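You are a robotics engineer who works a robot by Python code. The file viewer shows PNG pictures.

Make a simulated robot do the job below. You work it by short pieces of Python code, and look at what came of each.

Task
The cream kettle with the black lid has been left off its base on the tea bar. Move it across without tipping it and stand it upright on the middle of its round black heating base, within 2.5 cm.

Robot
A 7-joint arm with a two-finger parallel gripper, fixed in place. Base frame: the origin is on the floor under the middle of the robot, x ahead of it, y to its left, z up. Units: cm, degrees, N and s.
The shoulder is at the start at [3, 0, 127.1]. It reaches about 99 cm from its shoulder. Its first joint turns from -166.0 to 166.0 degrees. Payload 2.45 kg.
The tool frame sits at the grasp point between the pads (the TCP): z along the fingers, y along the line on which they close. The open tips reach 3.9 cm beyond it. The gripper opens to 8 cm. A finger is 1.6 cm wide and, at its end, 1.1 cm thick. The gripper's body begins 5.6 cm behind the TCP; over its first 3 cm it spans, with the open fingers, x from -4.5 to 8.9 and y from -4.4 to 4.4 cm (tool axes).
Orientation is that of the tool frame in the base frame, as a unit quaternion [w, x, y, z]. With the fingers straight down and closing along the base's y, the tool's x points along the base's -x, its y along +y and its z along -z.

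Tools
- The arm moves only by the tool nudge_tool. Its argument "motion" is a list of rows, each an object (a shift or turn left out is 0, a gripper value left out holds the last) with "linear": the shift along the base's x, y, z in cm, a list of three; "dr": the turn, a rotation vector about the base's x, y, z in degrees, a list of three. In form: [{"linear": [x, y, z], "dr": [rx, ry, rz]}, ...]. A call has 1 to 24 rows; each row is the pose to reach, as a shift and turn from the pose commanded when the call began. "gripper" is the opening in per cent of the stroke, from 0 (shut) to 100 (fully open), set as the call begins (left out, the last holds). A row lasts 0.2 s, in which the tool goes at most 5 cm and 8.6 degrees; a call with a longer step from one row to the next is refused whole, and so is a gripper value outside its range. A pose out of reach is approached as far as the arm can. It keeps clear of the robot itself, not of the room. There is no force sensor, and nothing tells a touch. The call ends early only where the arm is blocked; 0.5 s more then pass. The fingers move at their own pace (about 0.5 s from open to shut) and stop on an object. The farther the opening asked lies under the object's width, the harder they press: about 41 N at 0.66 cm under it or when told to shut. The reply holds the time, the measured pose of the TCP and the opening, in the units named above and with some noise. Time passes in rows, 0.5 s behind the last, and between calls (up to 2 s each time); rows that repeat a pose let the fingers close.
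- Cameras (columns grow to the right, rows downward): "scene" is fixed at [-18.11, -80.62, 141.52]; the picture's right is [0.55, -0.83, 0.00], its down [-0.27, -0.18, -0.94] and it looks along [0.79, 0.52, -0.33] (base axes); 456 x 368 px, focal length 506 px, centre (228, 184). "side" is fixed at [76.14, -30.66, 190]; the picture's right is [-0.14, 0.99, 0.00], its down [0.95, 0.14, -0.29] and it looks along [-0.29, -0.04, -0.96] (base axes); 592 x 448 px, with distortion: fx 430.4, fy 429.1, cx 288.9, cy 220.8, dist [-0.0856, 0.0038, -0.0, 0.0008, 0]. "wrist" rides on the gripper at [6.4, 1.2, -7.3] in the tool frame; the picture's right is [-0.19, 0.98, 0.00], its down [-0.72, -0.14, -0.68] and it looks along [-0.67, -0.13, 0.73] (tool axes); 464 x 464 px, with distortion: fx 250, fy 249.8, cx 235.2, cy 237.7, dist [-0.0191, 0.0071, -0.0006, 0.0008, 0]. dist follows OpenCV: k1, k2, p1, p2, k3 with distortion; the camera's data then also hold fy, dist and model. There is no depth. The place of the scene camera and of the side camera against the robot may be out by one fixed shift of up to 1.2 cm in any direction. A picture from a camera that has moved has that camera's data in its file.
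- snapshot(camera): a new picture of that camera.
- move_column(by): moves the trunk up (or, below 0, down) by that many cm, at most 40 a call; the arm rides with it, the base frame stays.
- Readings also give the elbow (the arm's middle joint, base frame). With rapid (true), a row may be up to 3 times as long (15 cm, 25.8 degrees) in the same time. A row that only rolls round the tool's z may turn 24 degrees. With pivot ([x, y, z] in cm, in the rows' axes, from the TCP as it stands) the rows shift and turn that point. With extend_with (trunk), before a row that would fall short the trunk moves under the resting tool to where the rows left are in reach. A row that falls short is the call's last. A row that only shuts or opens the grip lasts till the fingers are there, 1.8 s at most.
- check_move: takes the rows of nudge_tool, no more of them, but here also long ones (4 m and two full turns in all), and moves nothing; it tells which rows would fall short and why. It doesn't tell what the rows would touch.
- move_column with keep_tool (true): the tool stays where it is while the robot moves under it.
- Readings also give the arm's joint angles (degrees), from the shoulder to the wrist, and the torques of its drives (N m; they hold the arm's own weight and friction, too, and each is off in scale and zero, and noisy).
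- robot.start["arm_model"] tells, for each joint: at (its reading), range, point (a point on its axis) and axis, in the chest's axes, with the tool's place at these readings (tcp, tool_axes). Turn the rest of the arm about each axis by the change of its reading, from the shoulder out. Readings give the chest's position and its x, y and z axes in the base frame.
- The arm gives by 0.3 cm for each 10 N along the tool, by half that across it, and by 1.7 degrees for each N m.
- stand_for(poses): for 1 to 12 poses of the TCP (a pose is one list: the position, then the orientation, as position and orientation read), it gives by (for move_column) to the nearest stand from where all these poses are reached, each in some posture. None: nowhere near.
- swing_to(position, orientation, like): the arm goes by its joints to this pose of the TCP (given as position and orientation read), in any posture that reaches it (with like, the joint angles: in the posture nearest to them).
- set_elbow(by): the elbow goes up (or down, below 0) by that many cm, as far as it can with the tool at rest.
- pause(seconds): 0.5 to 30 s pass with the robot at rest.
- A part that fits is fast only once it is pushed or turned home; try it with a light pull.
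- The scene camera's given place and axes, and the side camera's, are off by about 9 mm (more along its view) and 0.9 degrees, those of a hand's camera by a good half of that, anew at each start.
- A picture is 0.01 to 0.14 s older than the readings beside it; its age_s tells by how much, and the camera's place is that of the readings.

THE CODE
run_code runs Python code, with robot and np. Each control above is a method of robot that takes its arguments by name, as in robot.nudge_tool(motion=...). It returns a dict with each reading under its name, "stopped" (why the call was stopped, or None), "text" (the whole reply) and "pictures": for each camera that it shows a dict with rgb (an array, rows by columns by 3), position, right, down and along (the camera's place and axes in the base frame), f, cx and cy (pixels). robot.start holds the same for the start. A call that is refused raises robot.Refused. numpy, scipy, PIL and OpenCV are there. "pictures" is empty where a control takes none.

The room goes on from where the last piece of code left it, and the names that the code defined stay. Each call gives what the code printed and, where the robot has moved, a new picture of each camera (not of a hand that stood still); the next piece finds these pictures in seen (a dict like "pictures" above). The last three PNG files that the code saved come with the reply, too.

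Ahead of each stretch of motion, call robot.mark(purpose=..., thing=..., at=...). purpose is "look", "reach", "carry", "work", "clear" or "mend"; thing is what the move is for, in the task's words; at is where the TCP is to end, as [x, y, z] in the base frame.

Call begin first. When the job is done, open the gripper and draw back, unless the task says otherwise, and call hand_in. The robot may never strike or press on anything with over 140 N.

Request:
begin()

```text
The code runs in /workdir/runs/start0.
t: 0.0
position: [14.51, -37.87, 113.23]
orientation: [0.0, 0.0, 1.0, 0.0]
grip_width: 8.0
joint angles: [60.8, 20.1, -14.0, 130.2, 9.4, 30.6, -82.1]
joint torques: [-0.38, -12.7, 0.05, -3.96, 0.06, 0.09, 0.1]
elbow: [10.89, -16.01, 163.76]
trunk travel left (down, up): [-30.0, 24.0]
chest position: [0.11, -0.08, 127.07]
chest axes: [[1.0, -0.0003, -0.0002], [0.0003, 1.0, 0.0001], [0.0002, -0.0001, 1.0]]
at 0 s; pictures: scene, wrist, side
```

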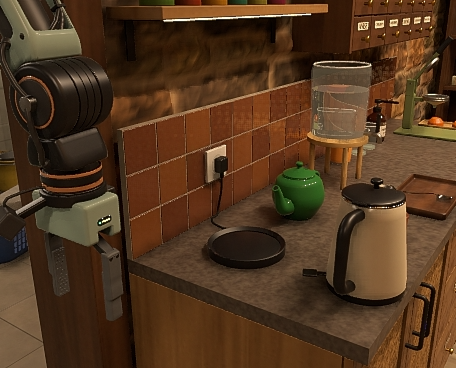

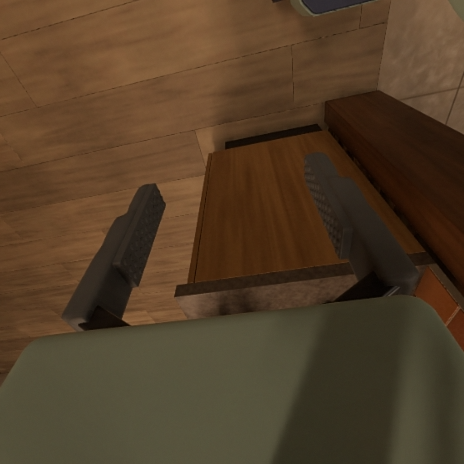

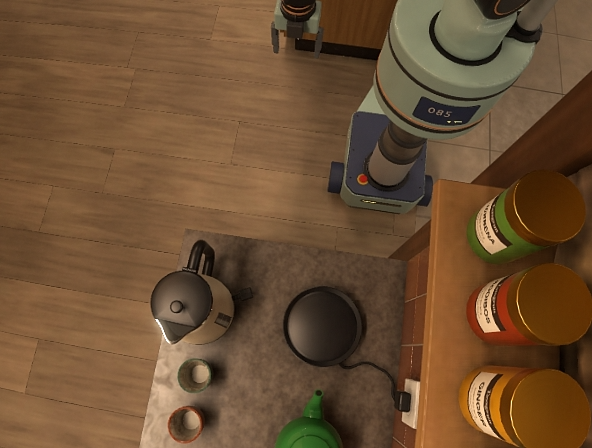

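```python
from PIL import Image
import cv2
print(robot.start.keys())
for k,v in robot.start['pictures'].items():
    print(k,{a:b for a,b in v.items() if a!='rgb'})
print(robot.start['arm_model'])
P0=robot.start['pictures']
def crop(p,box,s,name):
    im=Image.fromarray(np.asarray(p['rgb']).astype(np.uint8)).crop(box)
    im=im.resize((im.width*s,im.height*s),Image.BICUBIC); im.save(name)
crop(P0['scene'],(290,160,440,320),6,'a.png')
crop(P0['side'],(135,225,265,365),7,'b.png')
crop(P0['side'],(265,270,385,390),7,'c.png')
```

```text
dict_keys(['stopped', 'text', 't', 'position', 'orientation', 'grip_width', 'joint angles', 'joint torques', 'elbow', 'trunk travel left (down, up)', 'chest position', 'chest axes', 'pictures', 'arm_model'])
scene {'position': array([-18.11, -80.62, 141.52]), 'right': array([ 0.5546, -0.8321,  0.    ]), 'down': array([-0.273 , -0.1819, -0.9447]), 'along': array([ 0.7861,  0.5239, -0.3281]), 'f': 505.5, 'cx': 228.0, 'cy': 184.0, 'age_s': 0.024}
wrist {'position': array([  8.1 , -36.57, 120.55]), 'right': array([ 0.1956,  0.9807, -0.001 ]), 'down': array([ 0.7184, -0.1426,  0.6809]), 'along': array([ 0.6676, -0.1338, -0.7324]), 'f': 250.0, 'cx': 235.2, 'cy': 237.7, 'fy': 249.8, 'dist': array([-0.0191,  0.0071, -0.0006,  0.0008,  0.    ]), 'model': 'radial', 'age_s': 0.037}
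side {'position': array([ 76.14, -30.66, 190.  ]), 'right': array([-0.1418,  0.9899,  0.    ]), 'down': array([ 0.9475,  0.1357, -0.2897]), 'along': array([-0.2868, -0.0411, -0.9571]), 'f': 430.4, 'cx': 288.9, 'cy': 220.8, 'fy': 429.1, 'dist': array([-0.0856,  0.0038, -0.    ,  0.0008,  0.    ]), 'model': 'radial', 'age_s': 0.029}
{'at': [60.85, 20.14, -14.01, 130.17, 9.43, 30.58, -82.14], 'range': [[-164.0, 164.0], [-84.0, 118.0], [-147.0, 147.0], [2.0, 147.0], [-164.0, 164.0], [-115.0, 115.0], [-172.0, 172.0]], 'point': [[2.98, 0.01, -17.29], [2.97, 0.01, 0.03], [5.01, -3.65, 11.45], [10.69, -15.79, 36.79], [12.62, -25.07, 28.46], [14.39, -37.91, 6.54], [14.39, -37.91, -0.46]], 'axis': [[0.0002, -0.0001, -1.0], [0.8733, 0.4872, 0.0001], [0.1676, -0.3006, 0.9389], [0.9581, 0.2741, -0.0832], [0.0695, -0.5041, -0.8608], [0.9907, 0.1363, 0.0001], [0.0001, -0.0001, -1.0]], 'slides': [False, False, False, False, False, False, False], 'tcp': [14.39, -37.91, -13.82], 'tool_axes': [[-1.0, 0.0004, -0.0001], [0.0004, 1.0, -0.0001], [0.0001, -0.0001, -1.0]]}
at 0 s; pictures: a.png, b.png, c.png
```

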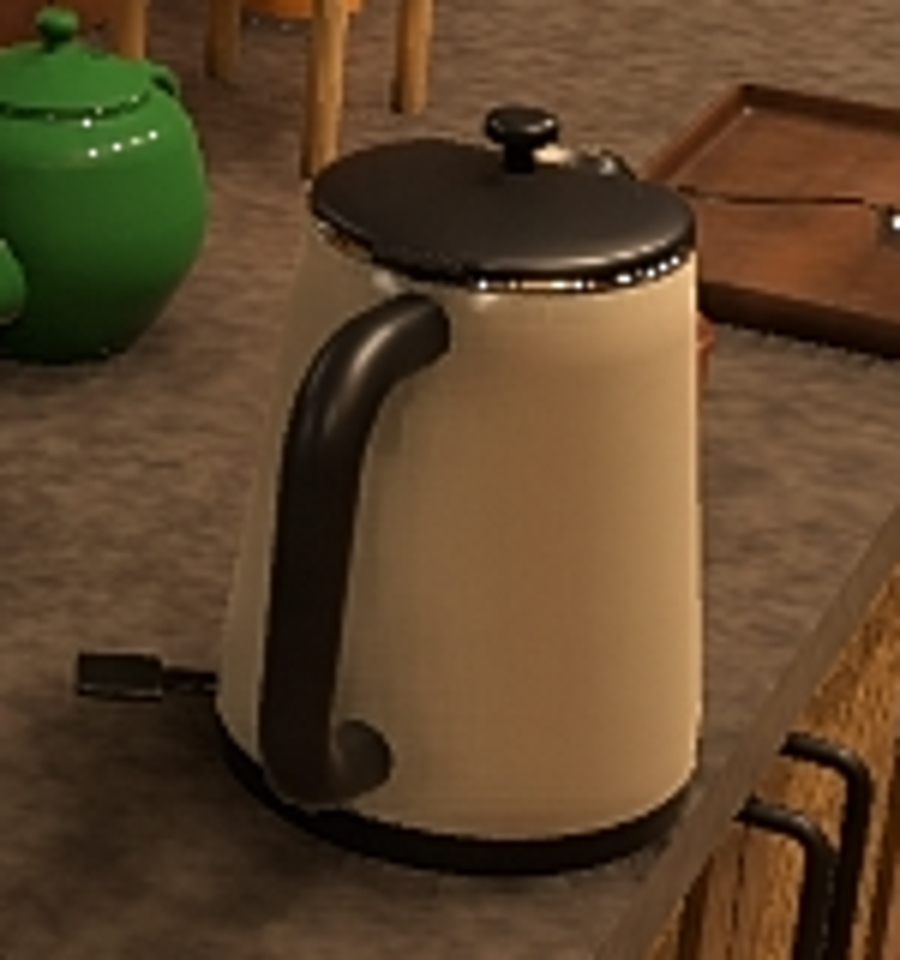

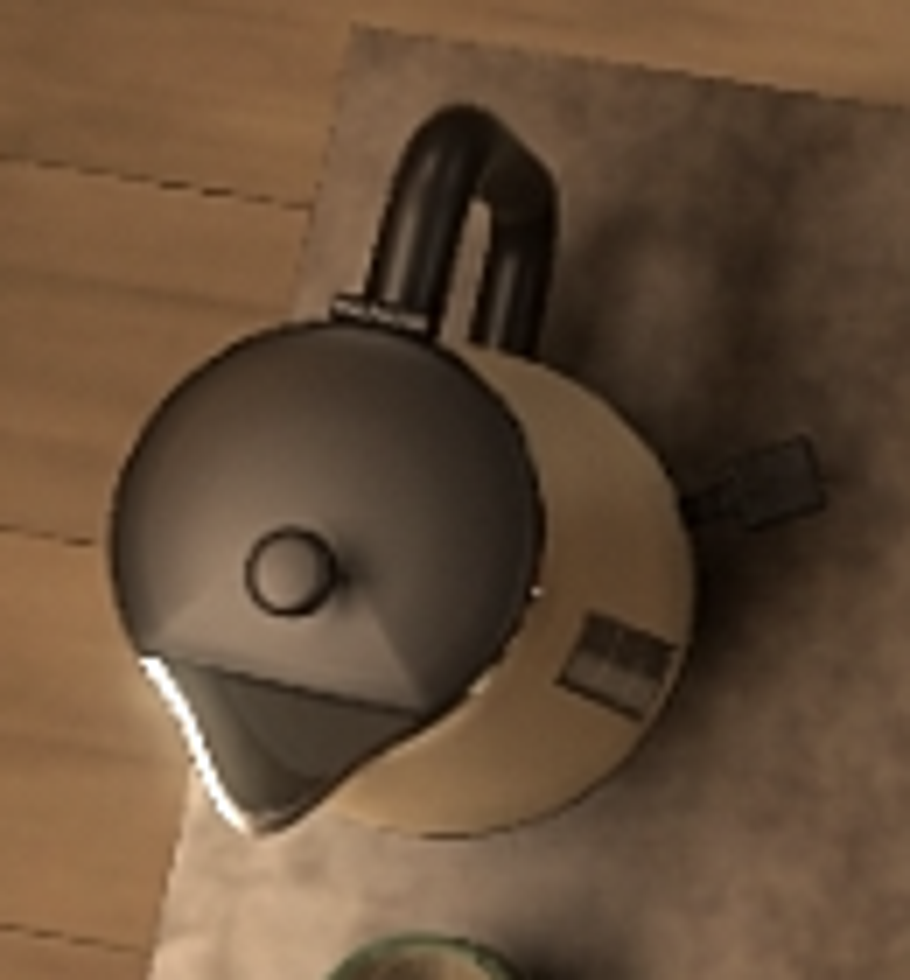

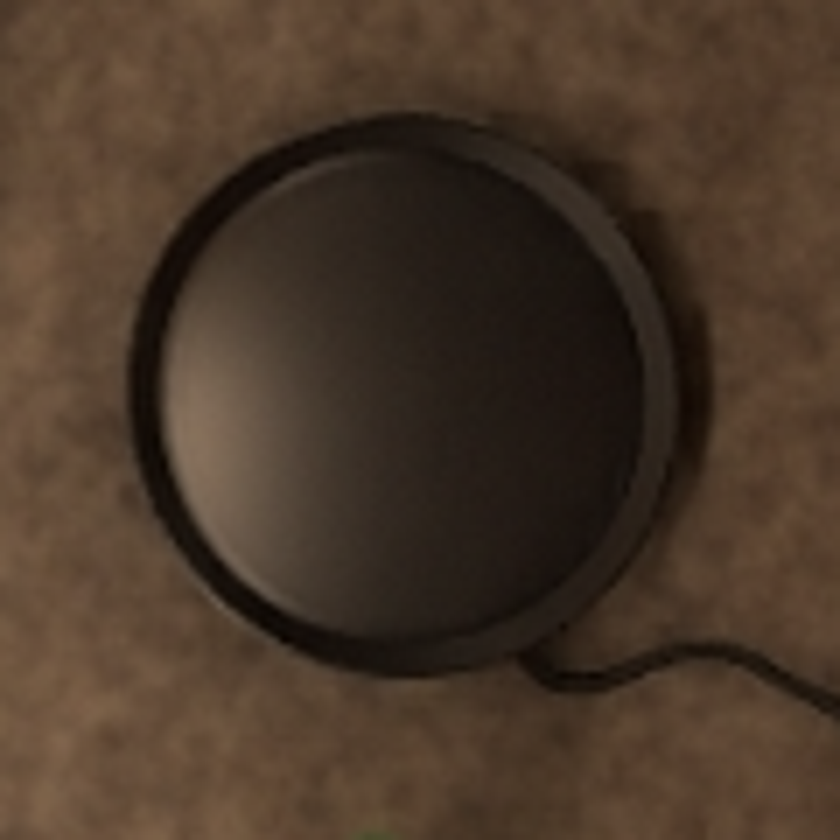

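```python
def KD(p):
    K=np.array([[p['f'],0,p['cx']],[0,p.get('fy',p['f']),p['cy']],[0,0,1.]])
    return K,np.array(p.get('dist',np.zeros(5)),float)
def ray(p,uv):
    K,D=KD(p)
    x,y=cv2.undistortPoints(np.array([[uv]],float),K,D)[0,0]
    d=x*np.array(p['right'])+y*np.array(p['down'])+np.array(p['along'])
    return np.array(p['position'],float),d/np.linalg.norm(d)
def proj(p,X):
    K,D=KD(p)
    X=np.atleast_2d(X)-p['position']
    C=X@np.array([p['right'],p['down'],p['along']]).T
    return cv2.projectPoints(C.astype(float),np.zeros(3),np.zeros(3),K,D)[0][:,0]
def tri(*obs):
    A=np.zeros((3,3));b=np.zeros(3);rs=[]
    for p,uv in obs:
        o,d=ray(p,uv);M=np.eye(3)-np.outer(d,d);A+=M;b+=M@o;rs.append((o,M))
    X=np.linalg.solve(A,b)
    return X.round(2),[round(float(np.linalg.norm(M@(X-o))),2) for o,M in rs]
def onz(p,uv,z):
    o,d=ray(p,uv);return (o+d*(z-o[2])/d[2]).round(2)
S,T=P0['scene'],P0['side']
def c2(u,v,x0,y0,s): return (x0+(u+.5)/s-.5,y0+(v+.5)/s-.5)
print('knob',tri((S,c2(522,120,290,160,6)),(T,c2(290,572,135,225,7))))
print('switch',tri((S,c2(80,670,290,160,6)),(T,c2(818,470,135,225,7))))
print('counter corner', tri((S,(368,350)),(T,c2(352,25,135,225,7))))
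print('base', tri((S,(246.5,244)),(T,c2(404,395,265,270,7))))
crop(S,(195,215,300,280),8,'a.png')
crop(S,(100,230,456,368),3,'b.png')
crop(T,(130,200,450,448),3,'c.png')
```

```text
knob (array([ 71.89, -53.09, 110.94]), [0.95, 0.95])
switch (array([ 65.11, -41.98,  91.41]), [1.12, 1.12])
counter corner (array([ 51.57, -60.73,  88.86]), [0.72, 0.72])
base (array([ 70.57, -25.08,  90.85]), [1.27, 1.27])
at 0 s; pictures: a.png, b.png, c.png
```

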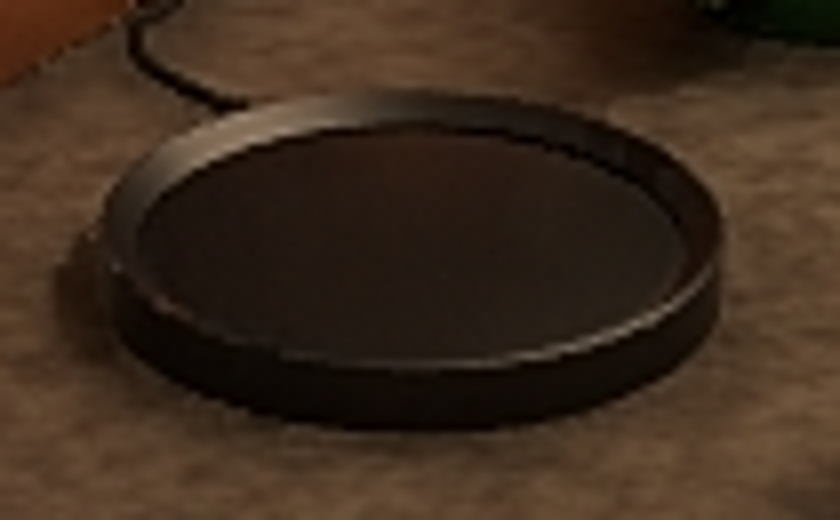

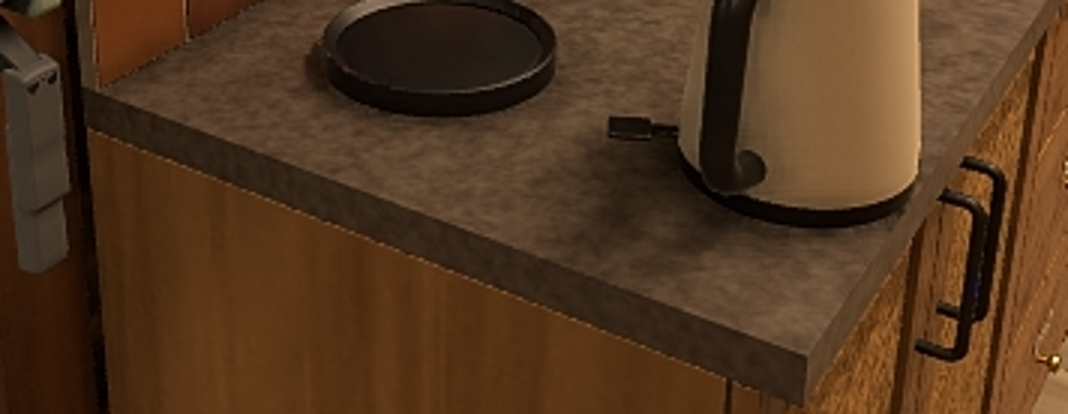

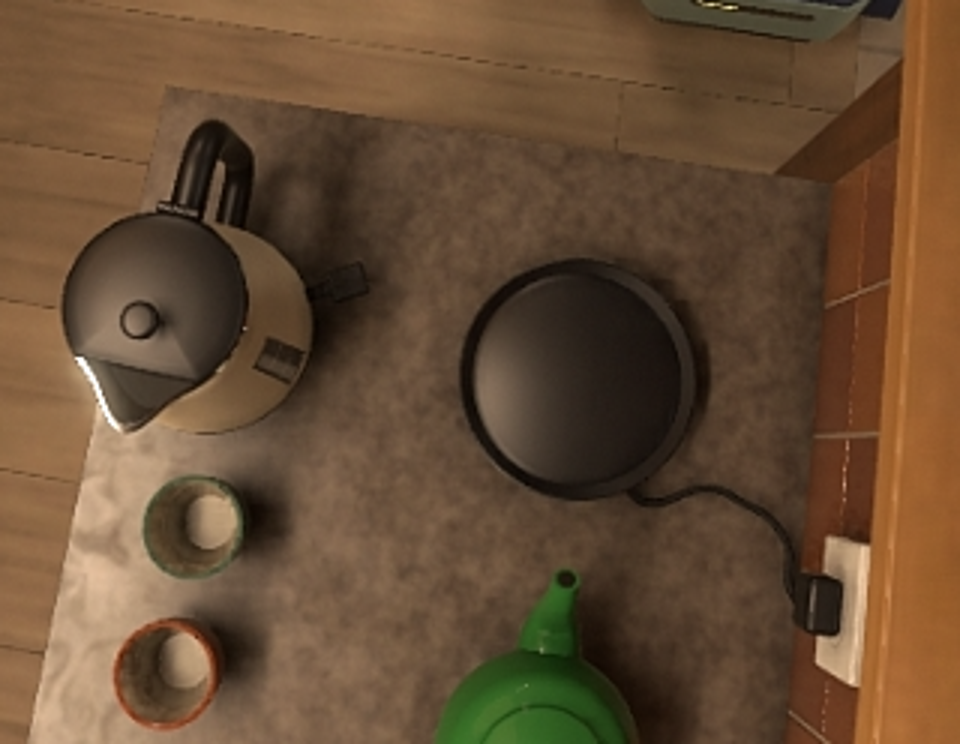

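```python
W=P0['wrist']
crop(S,(20,190,150,335),7,'a.png')
crop(T,(260,0,340,65),12,'b.png')
crop(W,(50,130,440,350),3,'c.png')
tcp=np.array(robot.start['position'])
for sy in (4,-4,5.1,-5.1):
  for sx in (.8,-.8):
    X=tcp+[sx,sy,-3.9]
    print(sx,sy,proj(S,X).round(1),proj(T,X).round(1),proj(W,X).round(1))
```

```text
0.8 4 [[ 60.1 289.4]] [[313.4  65.5]] [[315.4 181.7]]
-0.8 4 [[ 49.1 295.2]] [[314.3  59.7]] [[316.  151.9]]
0.8 -4 [[106.7 310. ]] [[277.9  61.3]] [[166.6 206.8]]
-0.8 -4 [[ 95.9 316.8]] [[279.   55.5]] [[154.8 181.6]]
0.8 5.1 [[ 54.2 286.7]] [[318.3  66.1]] [[337.7 178. ]]
-0.8 5.1 [[ 43.2 292.5]] [[319.1  60.3]] [[340.4 147.5]]
0.8 -5.1 [[113.7 313. ]] [[273.   60.7]] [[148.1 209.9]]
-0.8 -5.1 [[102.9 320. ]] [[274.1  54.9]] [[134.9 185.3]]
at 0 s; pictures: a.png, b.png, c.png
```

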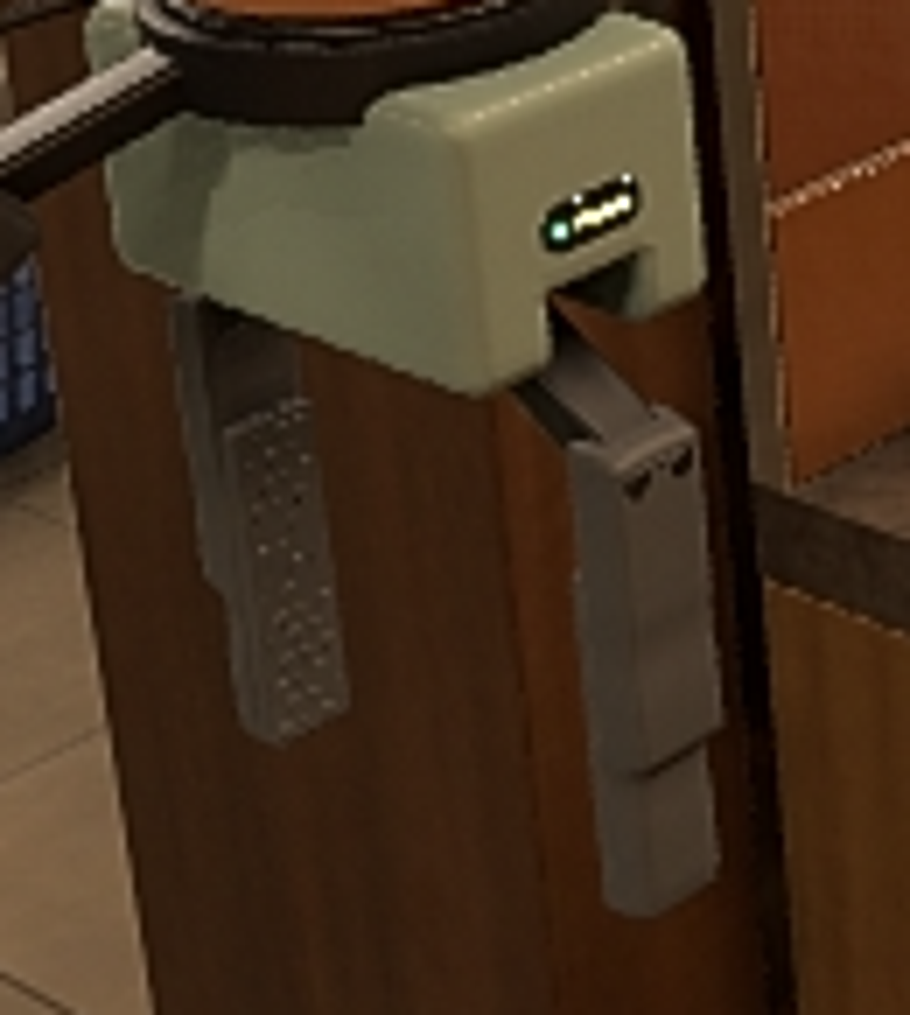

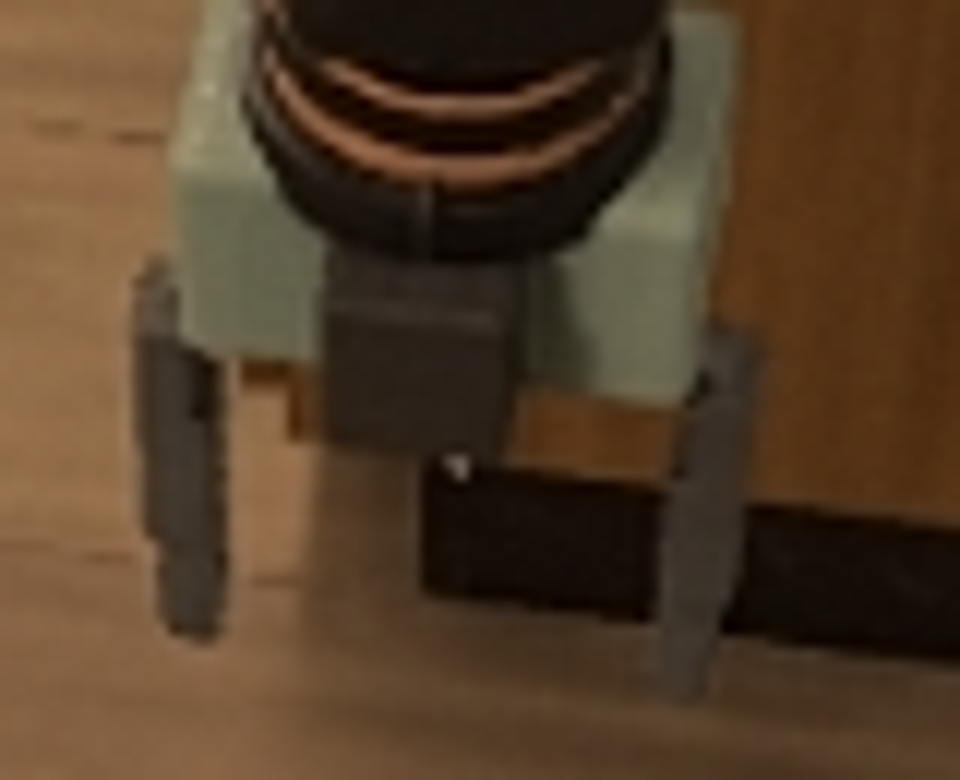

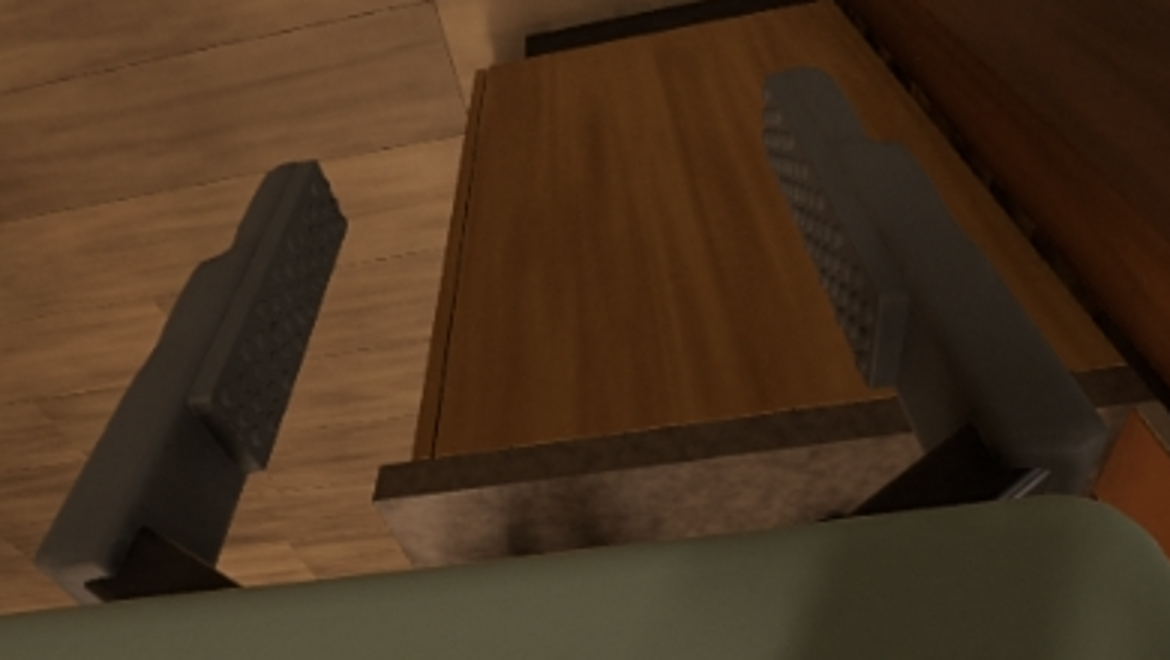

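```python
crop(S,(195,135,335,235),7,'a.png')
crop(T,(270,365,440,448),6,'b.png')
crop(S,(90,0,340,140),4,'c.png')
def ony(p,uv,y):
    o,d=ray(p,uv);return (o+d*(y-o[1])/d[1]).round(2)
for uv in [(317,160),(347,220),(212,405),(265,468)]:
    print(ony(W,c2(*uv,50,130,3),tcp[1]-4)-tcp)
for uv in [(765,82),(765,150),(878,295),(870,385)]:
    print(ony(W,c2(*uv,50,130,3),tcp[1]+4)-tcp)
```

```text
[-0.72 -4.   -3.89]
[ 0.58 -4.   -3.96]
[-0.64 -4.    1.53]
[ 0.7  -4.    1.47]
[ 0.72  4.   -6.56]
[ 2.29  4.   -6.65]
[0.26 4.   0.32]
[1.81 4.   0.43]
at 0 s; pictures: a.png, b.png, c.png
```

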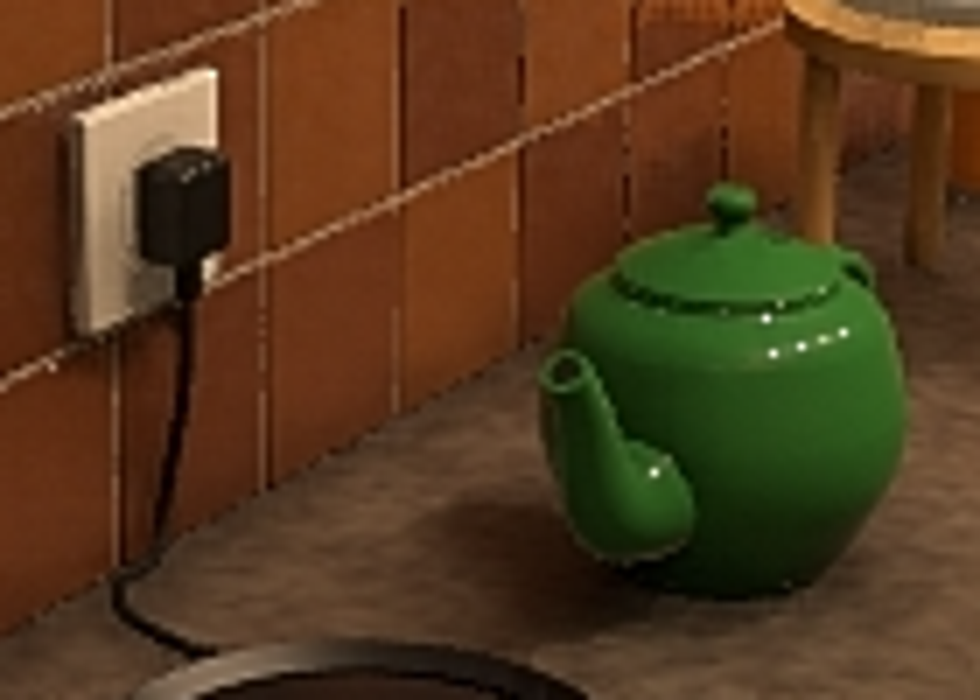

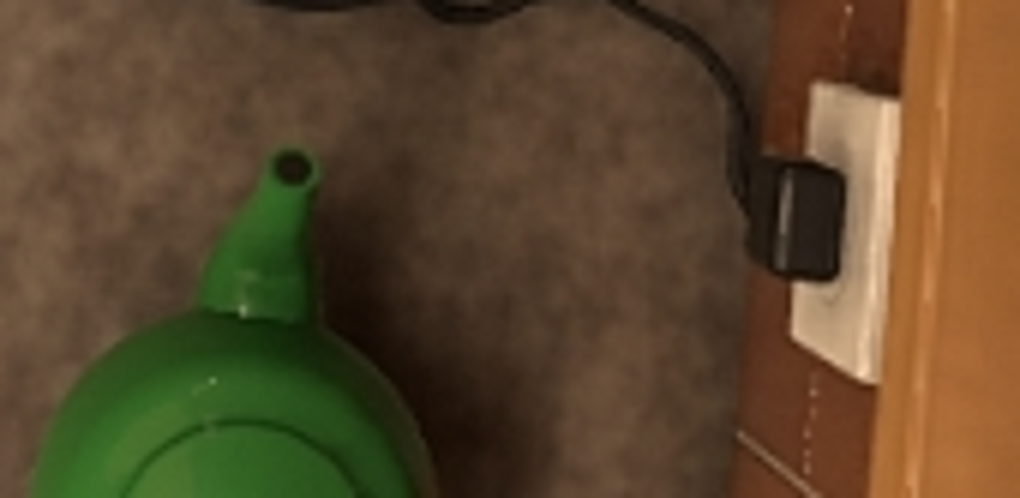

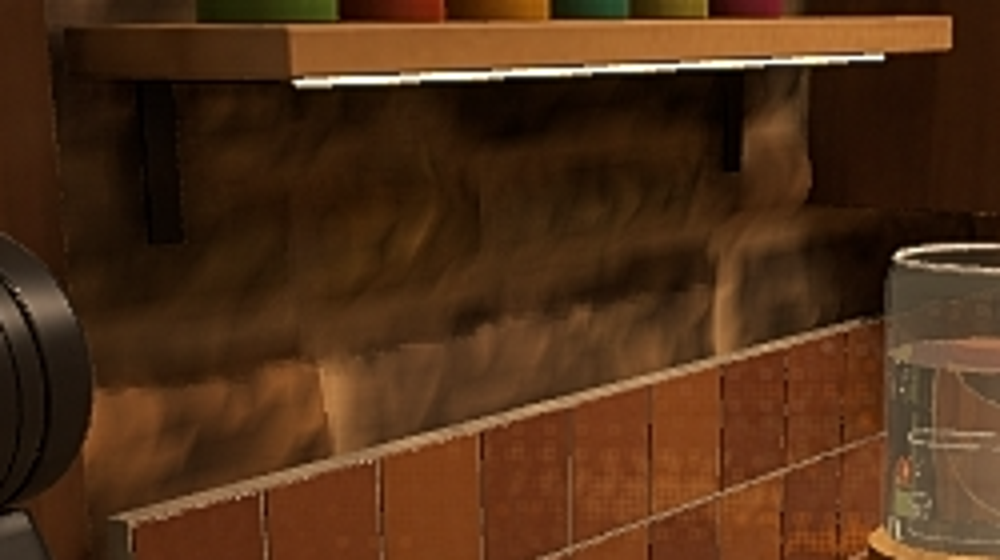

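```python
from scipy.optimize import least_squares
from scipy.spatial.transform import Rotation as Rot
def adj(p,d):
    q=dict(p);R=Rot.from_rotvec(np.radians(d[3:6])).as_matrix()
    q['position']=np.array(p['position'])+d[:3]
    for k in('right','down','along'):q[k]=R@np.array(p[k])
    return q
sK=lambda u,v:c2(u,v,290,160,6); tK=lambda u,v:c2(u,v,135,225,7)
sG=lambda u,v:c2(u,v,20,190,7); tG=lambda u,v:c2(u,v,260,0,12); wG=lambda u,v:c2(u,v,50,130,3)
sC=lambda u,v:c2(u,v,100,230,3); tC=lambda u,v:c2(u,v,130,200,3)
sP=lambda u,v:c2(u,v,195,135,7); tP=lambda u,v:c2(u,v,270,365,6)
pts={'knob':{'S':sK(522,120),'T':tK(290,572)},
 'corner':{'S':sC(807,355),'T':tK(352,25),'W':wG(373,500)},
 'cornerb':{'S':sC(806,403),'W':wG(382,466)},
 'corner2':{'S':sC(101,92),'T':tC(835,183),'W':wG(1138,404)},
 'base':{'S':c2(413,222,195,215,8),'T':c2(403,396,265,270,7)},
 'spout':{'S':sP(565,372),'T':tP(292,168)},
 'sock1':{'S':sP(88,335),'T':tP(812,84)},
 'sock2':{'S':sP(88,120),'T':tP(884,99)},
 'sock3':{'S':sP(217,69),'T':tP(868,382)},
 'shelf':{'S':c2(290,26,90,0,4),'T':(435,180)},
 'sw':{'S':sK(80,655),'T':tK(820,470)},
}
known=[('W',wG(317,160),[-.75,-4,-3.9]),('W',wG(347,220),[.75,-4,-3.9]),('W',wG(765,78),[-.75,4,-3.9]),('W',wG(765,150),[.75,4,-3.9]),
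 ('W',wG(212,405),[-.75,-4,1.5]),('W',wG(265,468),[.75,-4,1.5]),('W',wG(878,295),[-.75,4,1.5]),('W',wG(870,385),[.75,4,1.5]),
 ('S',sG(280,745),[-.75,4,-3.9]),('S',sG(350,710),[.75,4,-3.9]),('S',sG(650,918),[-.75,-5,-3.9]),('S',sG(718,882),[.75,-5,-3.9]),
 ('S',sG(240,430),[-.75,4,1.5]),('S',sG(308,398),[.75,4,1.5]),
 ('T',tG(192,640),[.75,-4.5,-3.9]),('T',tG(678,700),[.75,4.5,-3.9])]
cams={'S':S,'T':T,'W':W}
names=list(pts)
X0=np.array([tri(*[(cams[c],uv) for c,uv in pts[n].items()])[0] for n in names])
def unpack(x):
    sh=x[18:21]
    C={'S':adj(S,x[0:6]+np.r_[sh,0,0,0]),'T':adj(T,x[6:12]+np.r_[sh,0,0,0]),'W':adj(W,x[12:18])}
    return C,x[21:].reshape(-1,3)
def res(x):
    C,X=unpack(x);r=[]
    for i,n in enumerate(names):
        for c,uv in pts[n].items(): r+=list((proj(C[c],X[i])[0]-uv)/0.8)
    for c,uv,o in known: r+=list((proj(C[c],tcp+o)[0]-uv)/(2 if c=='W' else 1))
    r+=list(x[0:3]/.6)+list(x[3:6]/.55)+list(x[6:9]/.6)+list(x[9:12]/.55)+list(x[12:15]/.35)+list(x[15:18]/.35)+list(x[18:21]/.5)
    a,b,c=[X[names.index(n)] for n in('corner','corner2','cornerb')]
    r+=[(a[2]-b[2])/.1,(a[0]-c[0])/.1,(a[1]-c[1])/.1]
    return np.array(r)
sol=least_squares(res,np.r_[np.zeros(21),X0.ravel()])
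C,X=unpack(sol.x)
print(sol.x[:21].round(2).reshape(-1,3),sol.cost)
for n,x in zip(names,X):print(n,x.round(2))
print(res(sol.x).round(1))
```

```text
[[ 0.31  0.54 -0.09]
 [ 0.09  0.01  0.78]
 [-0.15  0.13 -0.46]
 [-0.15 -0.66  0.16]
 [-0.33  0.26  0.37]
 [ 0.41 -0.33 -0.2 ]
 [ 0.11  0.46 -0.38]] 27.798223949890136
knob [ 72.54 -51.63 110.63]
corner [ 52.71 -59.37  88.47]
cornerb [ 52.73 -59.38  85.32]
corner2 [53.04 -5.36 88.45]
base [ 71.1  -23.69  90.6 ]
spout [ 84.45 -23.43  99.88]
sock1 [79.49 -6.56 99.37]
sock2 [ 79.39  -6.56 107.51]
sock3 [ 87.54  -6.4  107.6 ]
shelf [ 54.83 -15.67 141.48]
sw [ 65.87 -40.54  91.35]
[ 0.2 -0.   0.2 -0.   1.1  0.1  1.1  0.2  0.4 -0.2 -0.5 -0.1 -0.6 -0.2
 -0.8 -0.2 -1.   0.3  0.2  0.4  0.2  0.   0.2 -0.1  0.   0.   0.  -0.
  0.5  0.1  0.4 -0.2 -0.4 -0.1 -0.3  0.1 -0.7 -0.1 -0.4  0.2  0.8  0.3
  0.4 -0.3 -0.2  0.  -0.2  0.1 -1.   0.7 -0.6  2.   1.1 -0.2  1.3  1.1
 -0.3 -1.8  0.1 -0.5  0.1 -0.1 -0.4 -0.1 -0.9 -1.  -0.5 -1.5  0.1 -0.5
  0.5 -1.9 -0.4  2.6  0.6  2.3 -0.3  0.2 -0.4 -0.1  0.5  0.9 -0.1  0.2
  0.   1.4 -0.2  0.2 -0.8 -0.3 -1.2  0.3 -0.9  0.8  1.1  1.2 -1.  -0.6
  0.2  0.9 -0.8  0.2 -0.2  0.1]
at 0 s; pictures: none, as the robot has not moved
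```

```python
S2,T2=C['S'],C['T']
def circ(c,r,z,n=360):
    a=np.linspace(0,2*np.pi,n);return np.c_[c[0]+r*np.cos(a),c[1]+r*np.sin(a),np.full(n,z)]
def dcurve(p,P,uvs):
    q=proj(p,P);return [np.min(np.linalg.norm(q-np.array(u),axis=1)) for u in uvs]
def fitc(obs,x0,fixz=None):
    def f(x):
        P=circ(x[:2],x[2],x[3] if fixz is None else fixz,2000)
        return np.concatenate([dcurve(p,P,u) for p,u in obs])
    s=least_squares(f,x0,diff_step=1e-4);return s.x.round(2),np.abs(s.fun).max().round(2)
tB=lambda u,v:c2(u,v,265,270,7); sB=lambda u,v:c2(u,v,195,215,8)
print('base rim',fitc([(T2,[tB(*a) for a in[(128,390),(405,113),(678,400),(405,678),(210,195),(598,200),(210,597),(598,597)]]),(S2,[sB(*a) for a in[(103,235),(410,88),(724,235),(410,368),(200,330),(620,330)]])],[71,-23.7,9,90.6]))
print('base floor',fitc([(T2,[tB(*a) for a in[(162,390),(400,147),(645,395),(400,640)]]),(S2,[sB(*a) for a in[(135,250),(410,127),(690,250)]])],[71,-23.7,8,89.6]))
print('lid',fitc([(T2,[tK(*a) for a in[(108,540),(325,320),(545,530),(175,380),(480,380),(500,660)]]),(S2,[sK(*a) for a in[(310,197),(695,228),(500,283),(400,268),(620,272),(420,142)]])],[71,-52,5.7,107]))
print('body bottom',fitc([(T2,[tK(*a) for a in[(695,590),(450,838),(620,765),(620,415),(540,360),(350,817)]]),(S2,[sK(*a) for a in[(217,705),(520,838),(697,765),(400,822),(620,822)]])],[71,-52,7.7,90]))
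print('foot',fitc([(S2,[sK(*a) for a in[(222,750),(510,875),(690,805),(400,862),(620,856),(300,820)]])],[71,-52,7.7,90],88.47))
print('handle top root',tri((S2,sK(418,325)),(T2,tK(402,305))))
print('handle bottom root',tri((S2,sK(358,755)),(T2,tK(507,350))))
```

```text
base rim (array([ 70.95, -23.73,   8.85,  90.75]), np.float64(0.69))
base floor (array([ 70.88, -23.72,   7.83,  90.11]), np.float64(0.49))
lid (array([ 71.28, -51.63,   5.91, 107.96]), np.float64(1.43))
body bottom (array([ 71.37, -51.67,   7.82,  90.28]), np.float64(0.57))
foot (array([ 72.08, -51.47,   7.76,  90.  ]), np.float64(0.41))
handle top root (array([ 64.66, -51.4 , 106.3 ]), [0.14, 0.14])
handle bottom root (array([ 63.61, -51.21,  92.15]), [0.03, 0.03])
at 0 s; pictures: none, as the robot has not moved
```

```python
kc=np.array([71.35,-51.65])
def hline(x,n=30):
    yaw,rt,rb,zt,zb,R1,R2,rad=x
    ctrl=[np.array(a) for a in[(5.5,zt),(rt,zt),(rb,zb),(7,zb)]]
    out=[ctrl[0]+(ctrl[1]-[R1,0]-ctrl[0])*t for t in np.linspace(0,1,n)]
    d=(ctrl[2]-ctrl[1]);d/=np.linalg.norm(d)
    def arc(a,b,c):
        w=.707
        return [((1-t)**2*a+2*w*t*(1-t)*b+t*t*c)/((1-t)**2+2*w*t*(1-t)+t*t) for t in np.linspace(0,1,n)]
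    out+=arc(ctrl[1]-[R1,0],ctrl[1],ctrl[1]+d*R1)
    out+=[ctrl[1]+d*R1+(ctrl[2]-d*R2-ctrl[1]-d*R1)*t for t in np.linspace(0,1,4*n)]
    out+=arc(ctrl[2]-d*R2,ctrl[2],ctrl[2]-[R2,0])
    out+=[ctrl[2]-[R2,0]+(ctrl[3]-ctrl[2]+[R2,0])*t for t in np.linspace(0,1,n)]
    o=np.array(out);u=-np.array([np.cos(np.radians(yaw)),np.sin(np.radians(yaw))])
    return np.c_[kc+o[:,:1]*u,o[:,1]]
eS=[sK(*a) for a in[(400,297),(350,325),(310,375),(287,430),(275,520),(265,640),(260,740),(272,785),(315,803),(360,790),(333,700),(340,620),(355,520),(368,430),(390,385),(425,365)]]
eT=[tK(*a) for a in[(368,290),(385,210),(405,150),(435,113),(465,102),(500,122),(540,160),(558,205),(550,290),(541,345),(437,305),(455,240),(475,330),(485,260)]]
def dtube(p,P,uvs):
    r=[]
    for u in uvs:
        o,d=ray(p,u);v=P-o;r.append(np.min(np.linalg.norm(v-np.outer(v@d,d),axis=1)))
    return np.array(r)
def f(x):
    P=hline(x,80);return np.r_[dtube(S2,P,eS)-x[7],dtube(T2,P,eT)-x[7]]
s=least_squares(f,[-3,12,12,106.3,92.2,2.5,2,1.05],diff_step=1e-4)
hx=s.x;print(hx.round(2),s.fun.round(2))
def over(p,curves,box,sc,name):
    im=np.array(Image.fromarray(np.asarray(p['rgb']).astype(np.uint8)).crop(box).resize(((box[2]-box[0])*sc,(box[3]-box[1])*sc),Image.BICUBIC))
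    im=(255*(im/255.)**.7).astype(np.uint8).copy()
    for P in curves:
        P=np.atleast_2d(P)
        for q in proj(p,P):
            q=(q-box[:2]+.5)*sc-.5
            if np.abs(q).max()<5000: cv2.circle(im,tuple(int(round(a)) for a in q),1,(0,255,255),-1)
    Image.fromarray(im).save(name)
cv=[hline(hx),circ(kc,7.82,90.28,120),circ(kc,5.9,107.96,120)]
over(S2,cv,(290,160,440,320),6,'a.png');over(T2,cv,(135,225,265,365),7,'b.png')
print(hline(hx,5).round(2))
```

```text
[ -3.12  12.07  12.78 106.17  92.64   2.28   3.56   1.05] [-0.14  0.03 -0.04  0.07  0.11  0.06  0.03  0.13 -0.1   0.01 -0.05 -0.09
  0.03  0.02 -0.07  0.08 -0.02  0.1   0.08 -0.03 -0.02 -0.05 -0.1  -0.04
 -0.    0.13 -0.13 -0.1  -0.06  0.14]
[[ 65.86 -51.35 106.17]
 [ 64.79 -51.29 106.17]
 [ 63.71 -51.23 106.17]
 [ 62.64 -51.18 106.17]
 [ 61.57 -51.12 106.17]
 [ 61.57 -51.12 106.17]
 [ 60.72 -51.07 106.01]
 [ 59.92 -51.03 105.5 ]
 [ 59.38 -51.   104.73]
 [ 59.17 -50.99 103.89]
 [ 59.17 -50.99 103.89]
 [ 59.15 -50.98 103.49]
 [ 59.13 -50.98 103.08]
 [ 59.11 -50.98 102.68]
 [ 59.09 -50.98 102.27]
 [ 59.07 -50.98 101.87]
 [ 59.05 -50.98 101.46]
 [ 59.03 -50.98 101.06]
 [ 59.01 -50.98 100.65]
 [ 58.98 -50.98 100.25]
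 [ 58.96 -50.97  99.84]
 [ 58.94 -50.97  99.44]
 [ 58.92 -50.97  99.03]
 [ 58.9  -50.97  98.63]
 [ 58.88 -50.97  98.22]
 [ 58.86 -50.97  97.82]
 [ 58.84 -50.97  97.41]
 [ 58.82 -50.97  97.01]
 [ 58.79 -50.97  96.6 ]
 [ 58.77 -50.96  96.2 ]
 [ 58.77 -50.96  96.2 ]
 [ 58.96 -50.97  94.89]
 [ 59.68 -51.01  93.69]
 [ 60.85 -51.08  92.89]
 [ 62.14 -51.15  92.64]
 [ 62.14 -51.15  92.64]
 [ 62.7  -51.18  92.64]
 [ 63.25 -51.21  92.64]
 [ 63.81 -51.24  92.64]
 [ 64.36 -51.27  92.64]]
at 0 s; pictures: a.png, b.png
```

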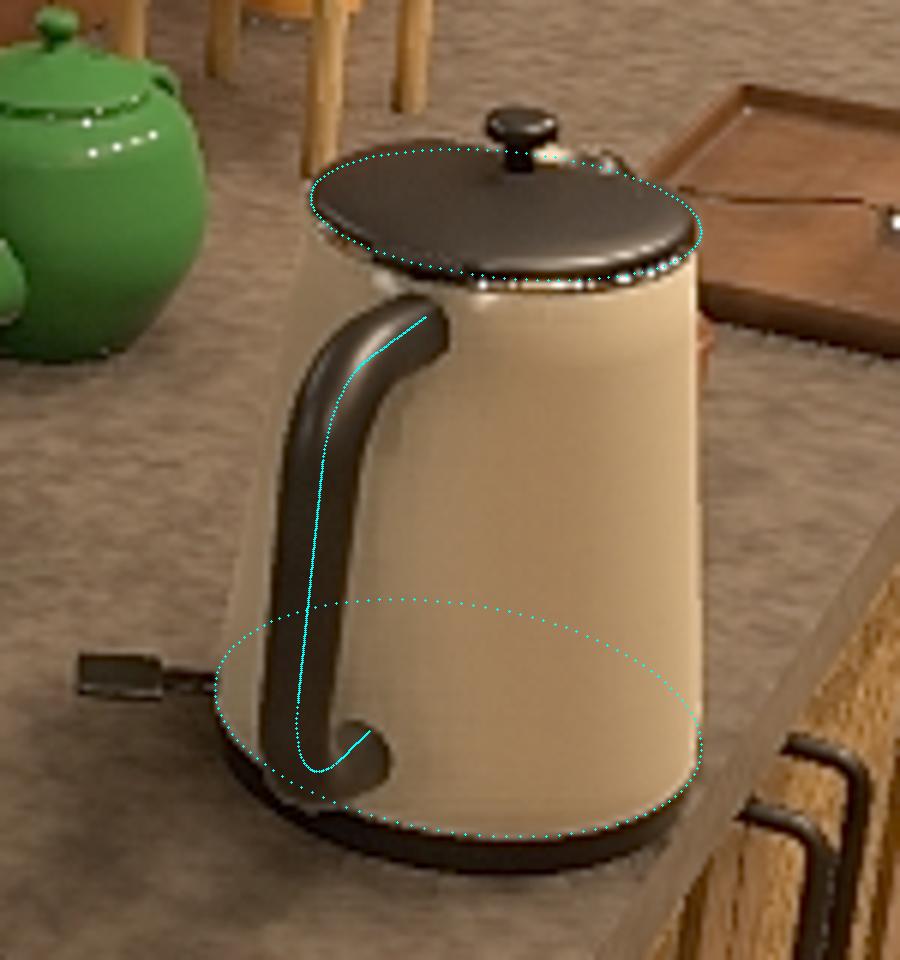

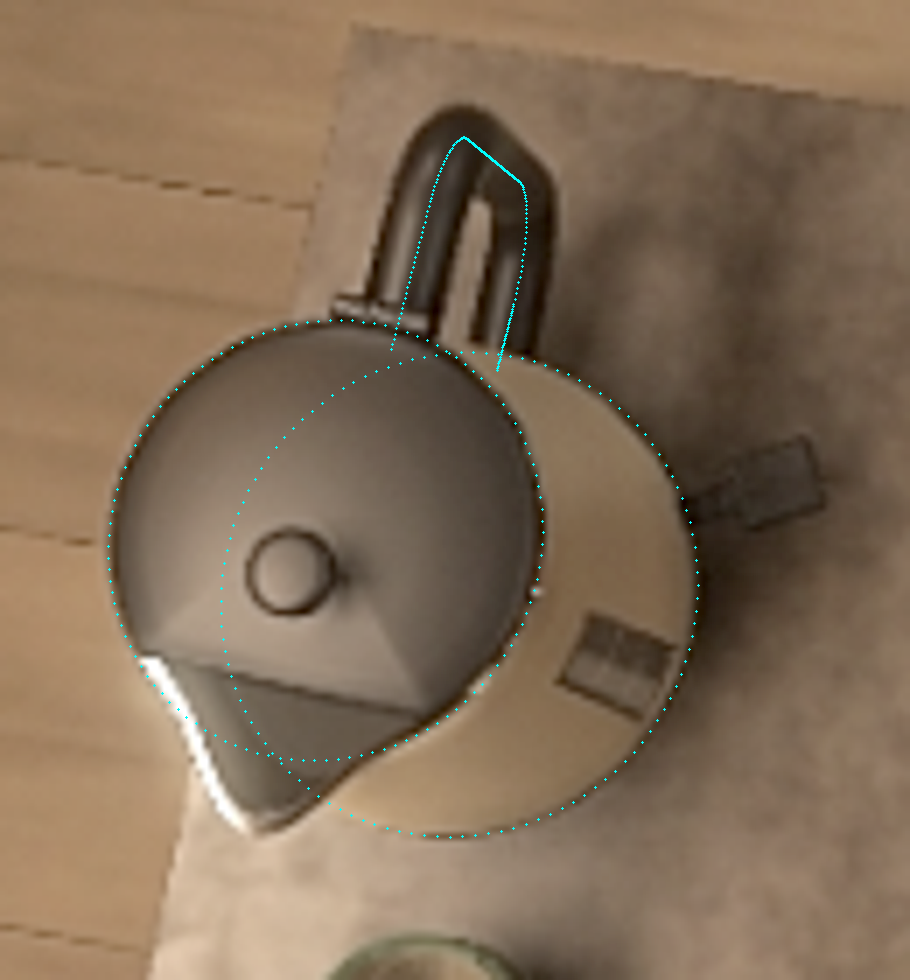

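```python
a=onz(T2,tK(252,832),108);b=onz(T2,tK(384,312),108);print(a,b,np.degrees(np.arctan2(*(a-b)[[1,0]])))
a=onz(T2,tK(148,655),108);b=onz(T2,tK(420,715),108);print(np.degrees(np.arctan2(*(b-a)[[1,0]]))-90)
def q2R(q): return Rot.from_quat([q[1],q[2],q[3],q[0]])
def R2q(R): q=R.as_quat();return [q[3],q[0],q[1],q[2]]
cmdP=np.array(robot.start['position'],float);cmdR=q2R(robot.start['orientation'])
Rdown=q2R([0,0,1,0])
def Rg(yaw,pitch=0): # pitch>0: fingers up
    return Rot.from_euler('z',yaw,degrees=True)*Rot.from_euler('y',-90-pitch,degrees=True)*Rdown
def mj(t): return t*t*(3-2*t)
def rows_from(poses):
    return [{'linear':[float(v) for v in (p-cmdP)],'dr':[float(v) for v in np.degrees((R*cmdR.inv()).as_rotvec())]} for p,R in poses]
def line(P,R,n):
    rv=(R*cmdR.inv()).as_rotvec()
    return [(cmdP+(np.array(P)-cmdP)*mj(i/n),Rot.from_rotvec(rv*mj(i/n))*cmdR) for i in range(1,n+1)]
def go(poses,**k):
    global cmdP,cmdR,last
    last=robot.nudge_tool(motion=rows_from(poses),**k)
    cmdP,cmdR=np.array(poses[-1][0],float),poses[-1][1]
    print(last['text']);return last
yaw=-4
u=np.array([np.cos(np.radians(yaw)),np.sin(np.radians(yaw)),0])
G=np.r_[kc,105.9]-u*11.9
pre=G-u*6.5
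print(G,pre,Rg(yaw).as_matrix().round(2))
bc=np.array([70.92,-23.73])
D=np.r_[bc-kc,1.6]
path=line(pre,Rg(yaw),18)
print(robot.check_move(motion=rows_from(path+[(G,Rg(yaw)),(G+[0,0,6],Rg(yaw)),(G+D+[0,0,4],Rg(yaw)),(G+D,Rg(yaw)),(G+D-u*12,Rg(yaw))]))['text'])
```

```text
[ 79.25 -51.97 108.  ] [ 65.11 -51.28 108.  ] -2.7936883200687843
-3.0286985783405243
[ 59.4789878  -50.81989796 105.9       ] [ 52.99482148 -50.36648088 105.9       ] [[-0.    0.07  1.  ]
 [ 0.    1.   -0.07]
 [-1.    0.   -0.  ]]
every row is in reach
at 0 s; pictures: scene, wrist, side
```

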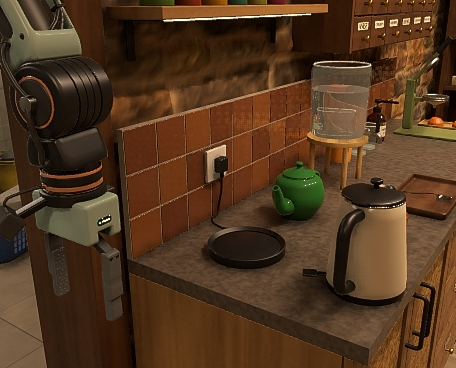

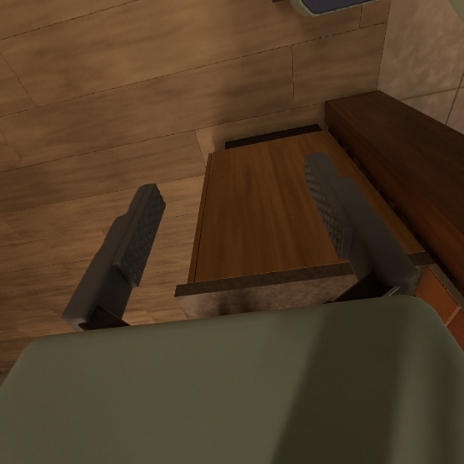

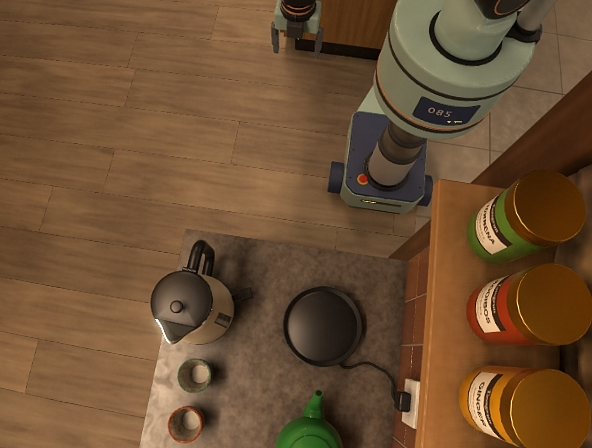

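```python
yaw=-3
u=np.array([np.cos(np.radians(yaw)),np.sin(np.radians(yaw)),0])
G=np.r_[kc,105.9]-u*11.9
pre=G-u*7.3
robot.mark(purpose='reach',thing='cream kettle',at=[float(v) for v in G])
r=go(line(pre,Rg(yaw),17),gripper=60)
```

```text
t: 4.2
position: [52.19, -50.84, 106.14]
orientation: [0.707, 0.016, 0.707, -0.017]
grip_width: 4.79
joint angles: [96.3, 87.2, 55.7, 88.8, 82.2, 34.8, -170.1]
joint torques: [-0.35, -19.33, 9.51, -0.06, 0.25, 1.42, 0.09]
elbow: [1.82, -40.81, 127.0]
joints allow a turn about the tool's z of: [340.0, 0.0]
trunk travel left (down, up): [-30.0, 24.0]
chest position: [-0.02, -0.11, 127.01]
chest axes: [[1.0, 0.0015, -0.0002], [-0.0015, 1.0, 0.0002], [0.0002, -0.0002, 1.0]]
at 4 s; pictures: scene, wrist, side
```

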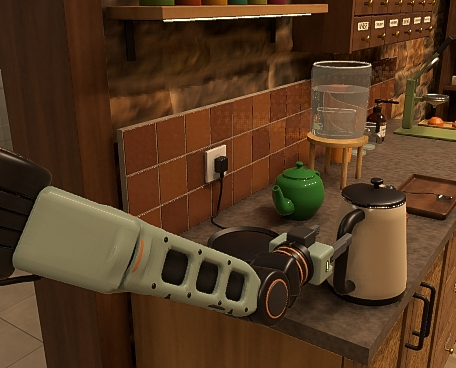

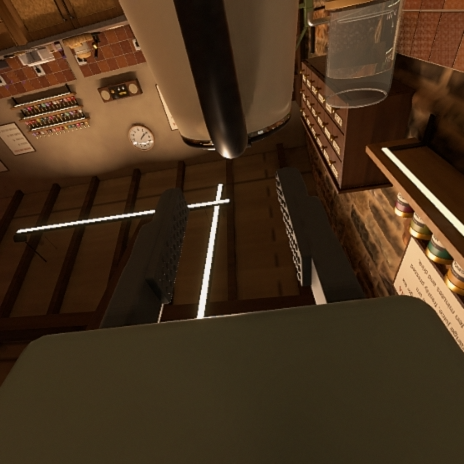

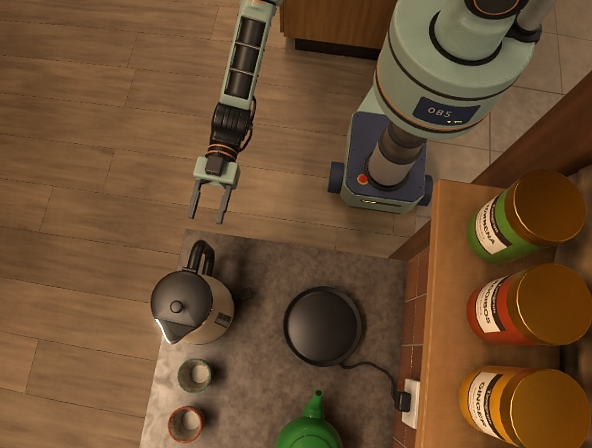

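```python
r1=robot.snapshot(camera='wrist');print(r1['text']);print(cmdP)
W1=r1['pictures']['wrist'];P1=dict(seen)
print({a:b for a,b in W1.items() if a!='rgb'})
dW=sol.x[12:18]
def wadj(p,R):
    M=R*Rdown.inv()
    return adj(p,np.r_[M.apply(dW[:3]),M.apply(dW[3:])])
R1=q2R(r['orientation']);p1=np.array(r['position'])
W1a=wadj(W1,R1)
def pad(p,R,w,z0,z1):
    out=[]
    for sy in(-w/2,w/2):
        c=np.array([[-.72,sy,z0],[.72,sy,z0],[.72,sy,z1],[-.72,sy,z1],[-.72,sy,z0]])
        for i in range(4): out+=list(np.linspace(c[i],c[i+1],15))
    return p+R.apply(np.array(out))
def wc(pa,p): q=dict(pa);q['rgb']=p['rgb'];return q
cv=[hline(hx),circ(kc,5.9,107.96,120),pad(p1,R1,4.79,-1.5,3.9)]
over(W1a,cv,(110,0,350,330),4,'a.png')
over(wc(S2,P1['scene']),cv,(280,190,390,310),8,'b.png')
over(wc(T2,P1['side']),cv,(160,150,260,290),7,'c.png')
```

```text
taken
[ 52.17631293 -50.64514964 105.9       ]
{'position': array([ 45.08, -49.15,  99.68]), 'right': array([0.0455, 0.9803, 0.1923]), 'down': array([-0.689 , -0.1086,  0.7165]), 'along': array([ 0.7233, -0.1651,  0.6705]), 'f': 250.0, 'cx': 235.2, 'cy': 237.7, 'fy': 249.8, 'dist': array([-0.0191,  0.0071, -0.0006,  0.0008,  0.    ]), 'model': 'radial', 'age_s': 0.016}
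at 4 s; pictures: a.png, b.png, c.png
```

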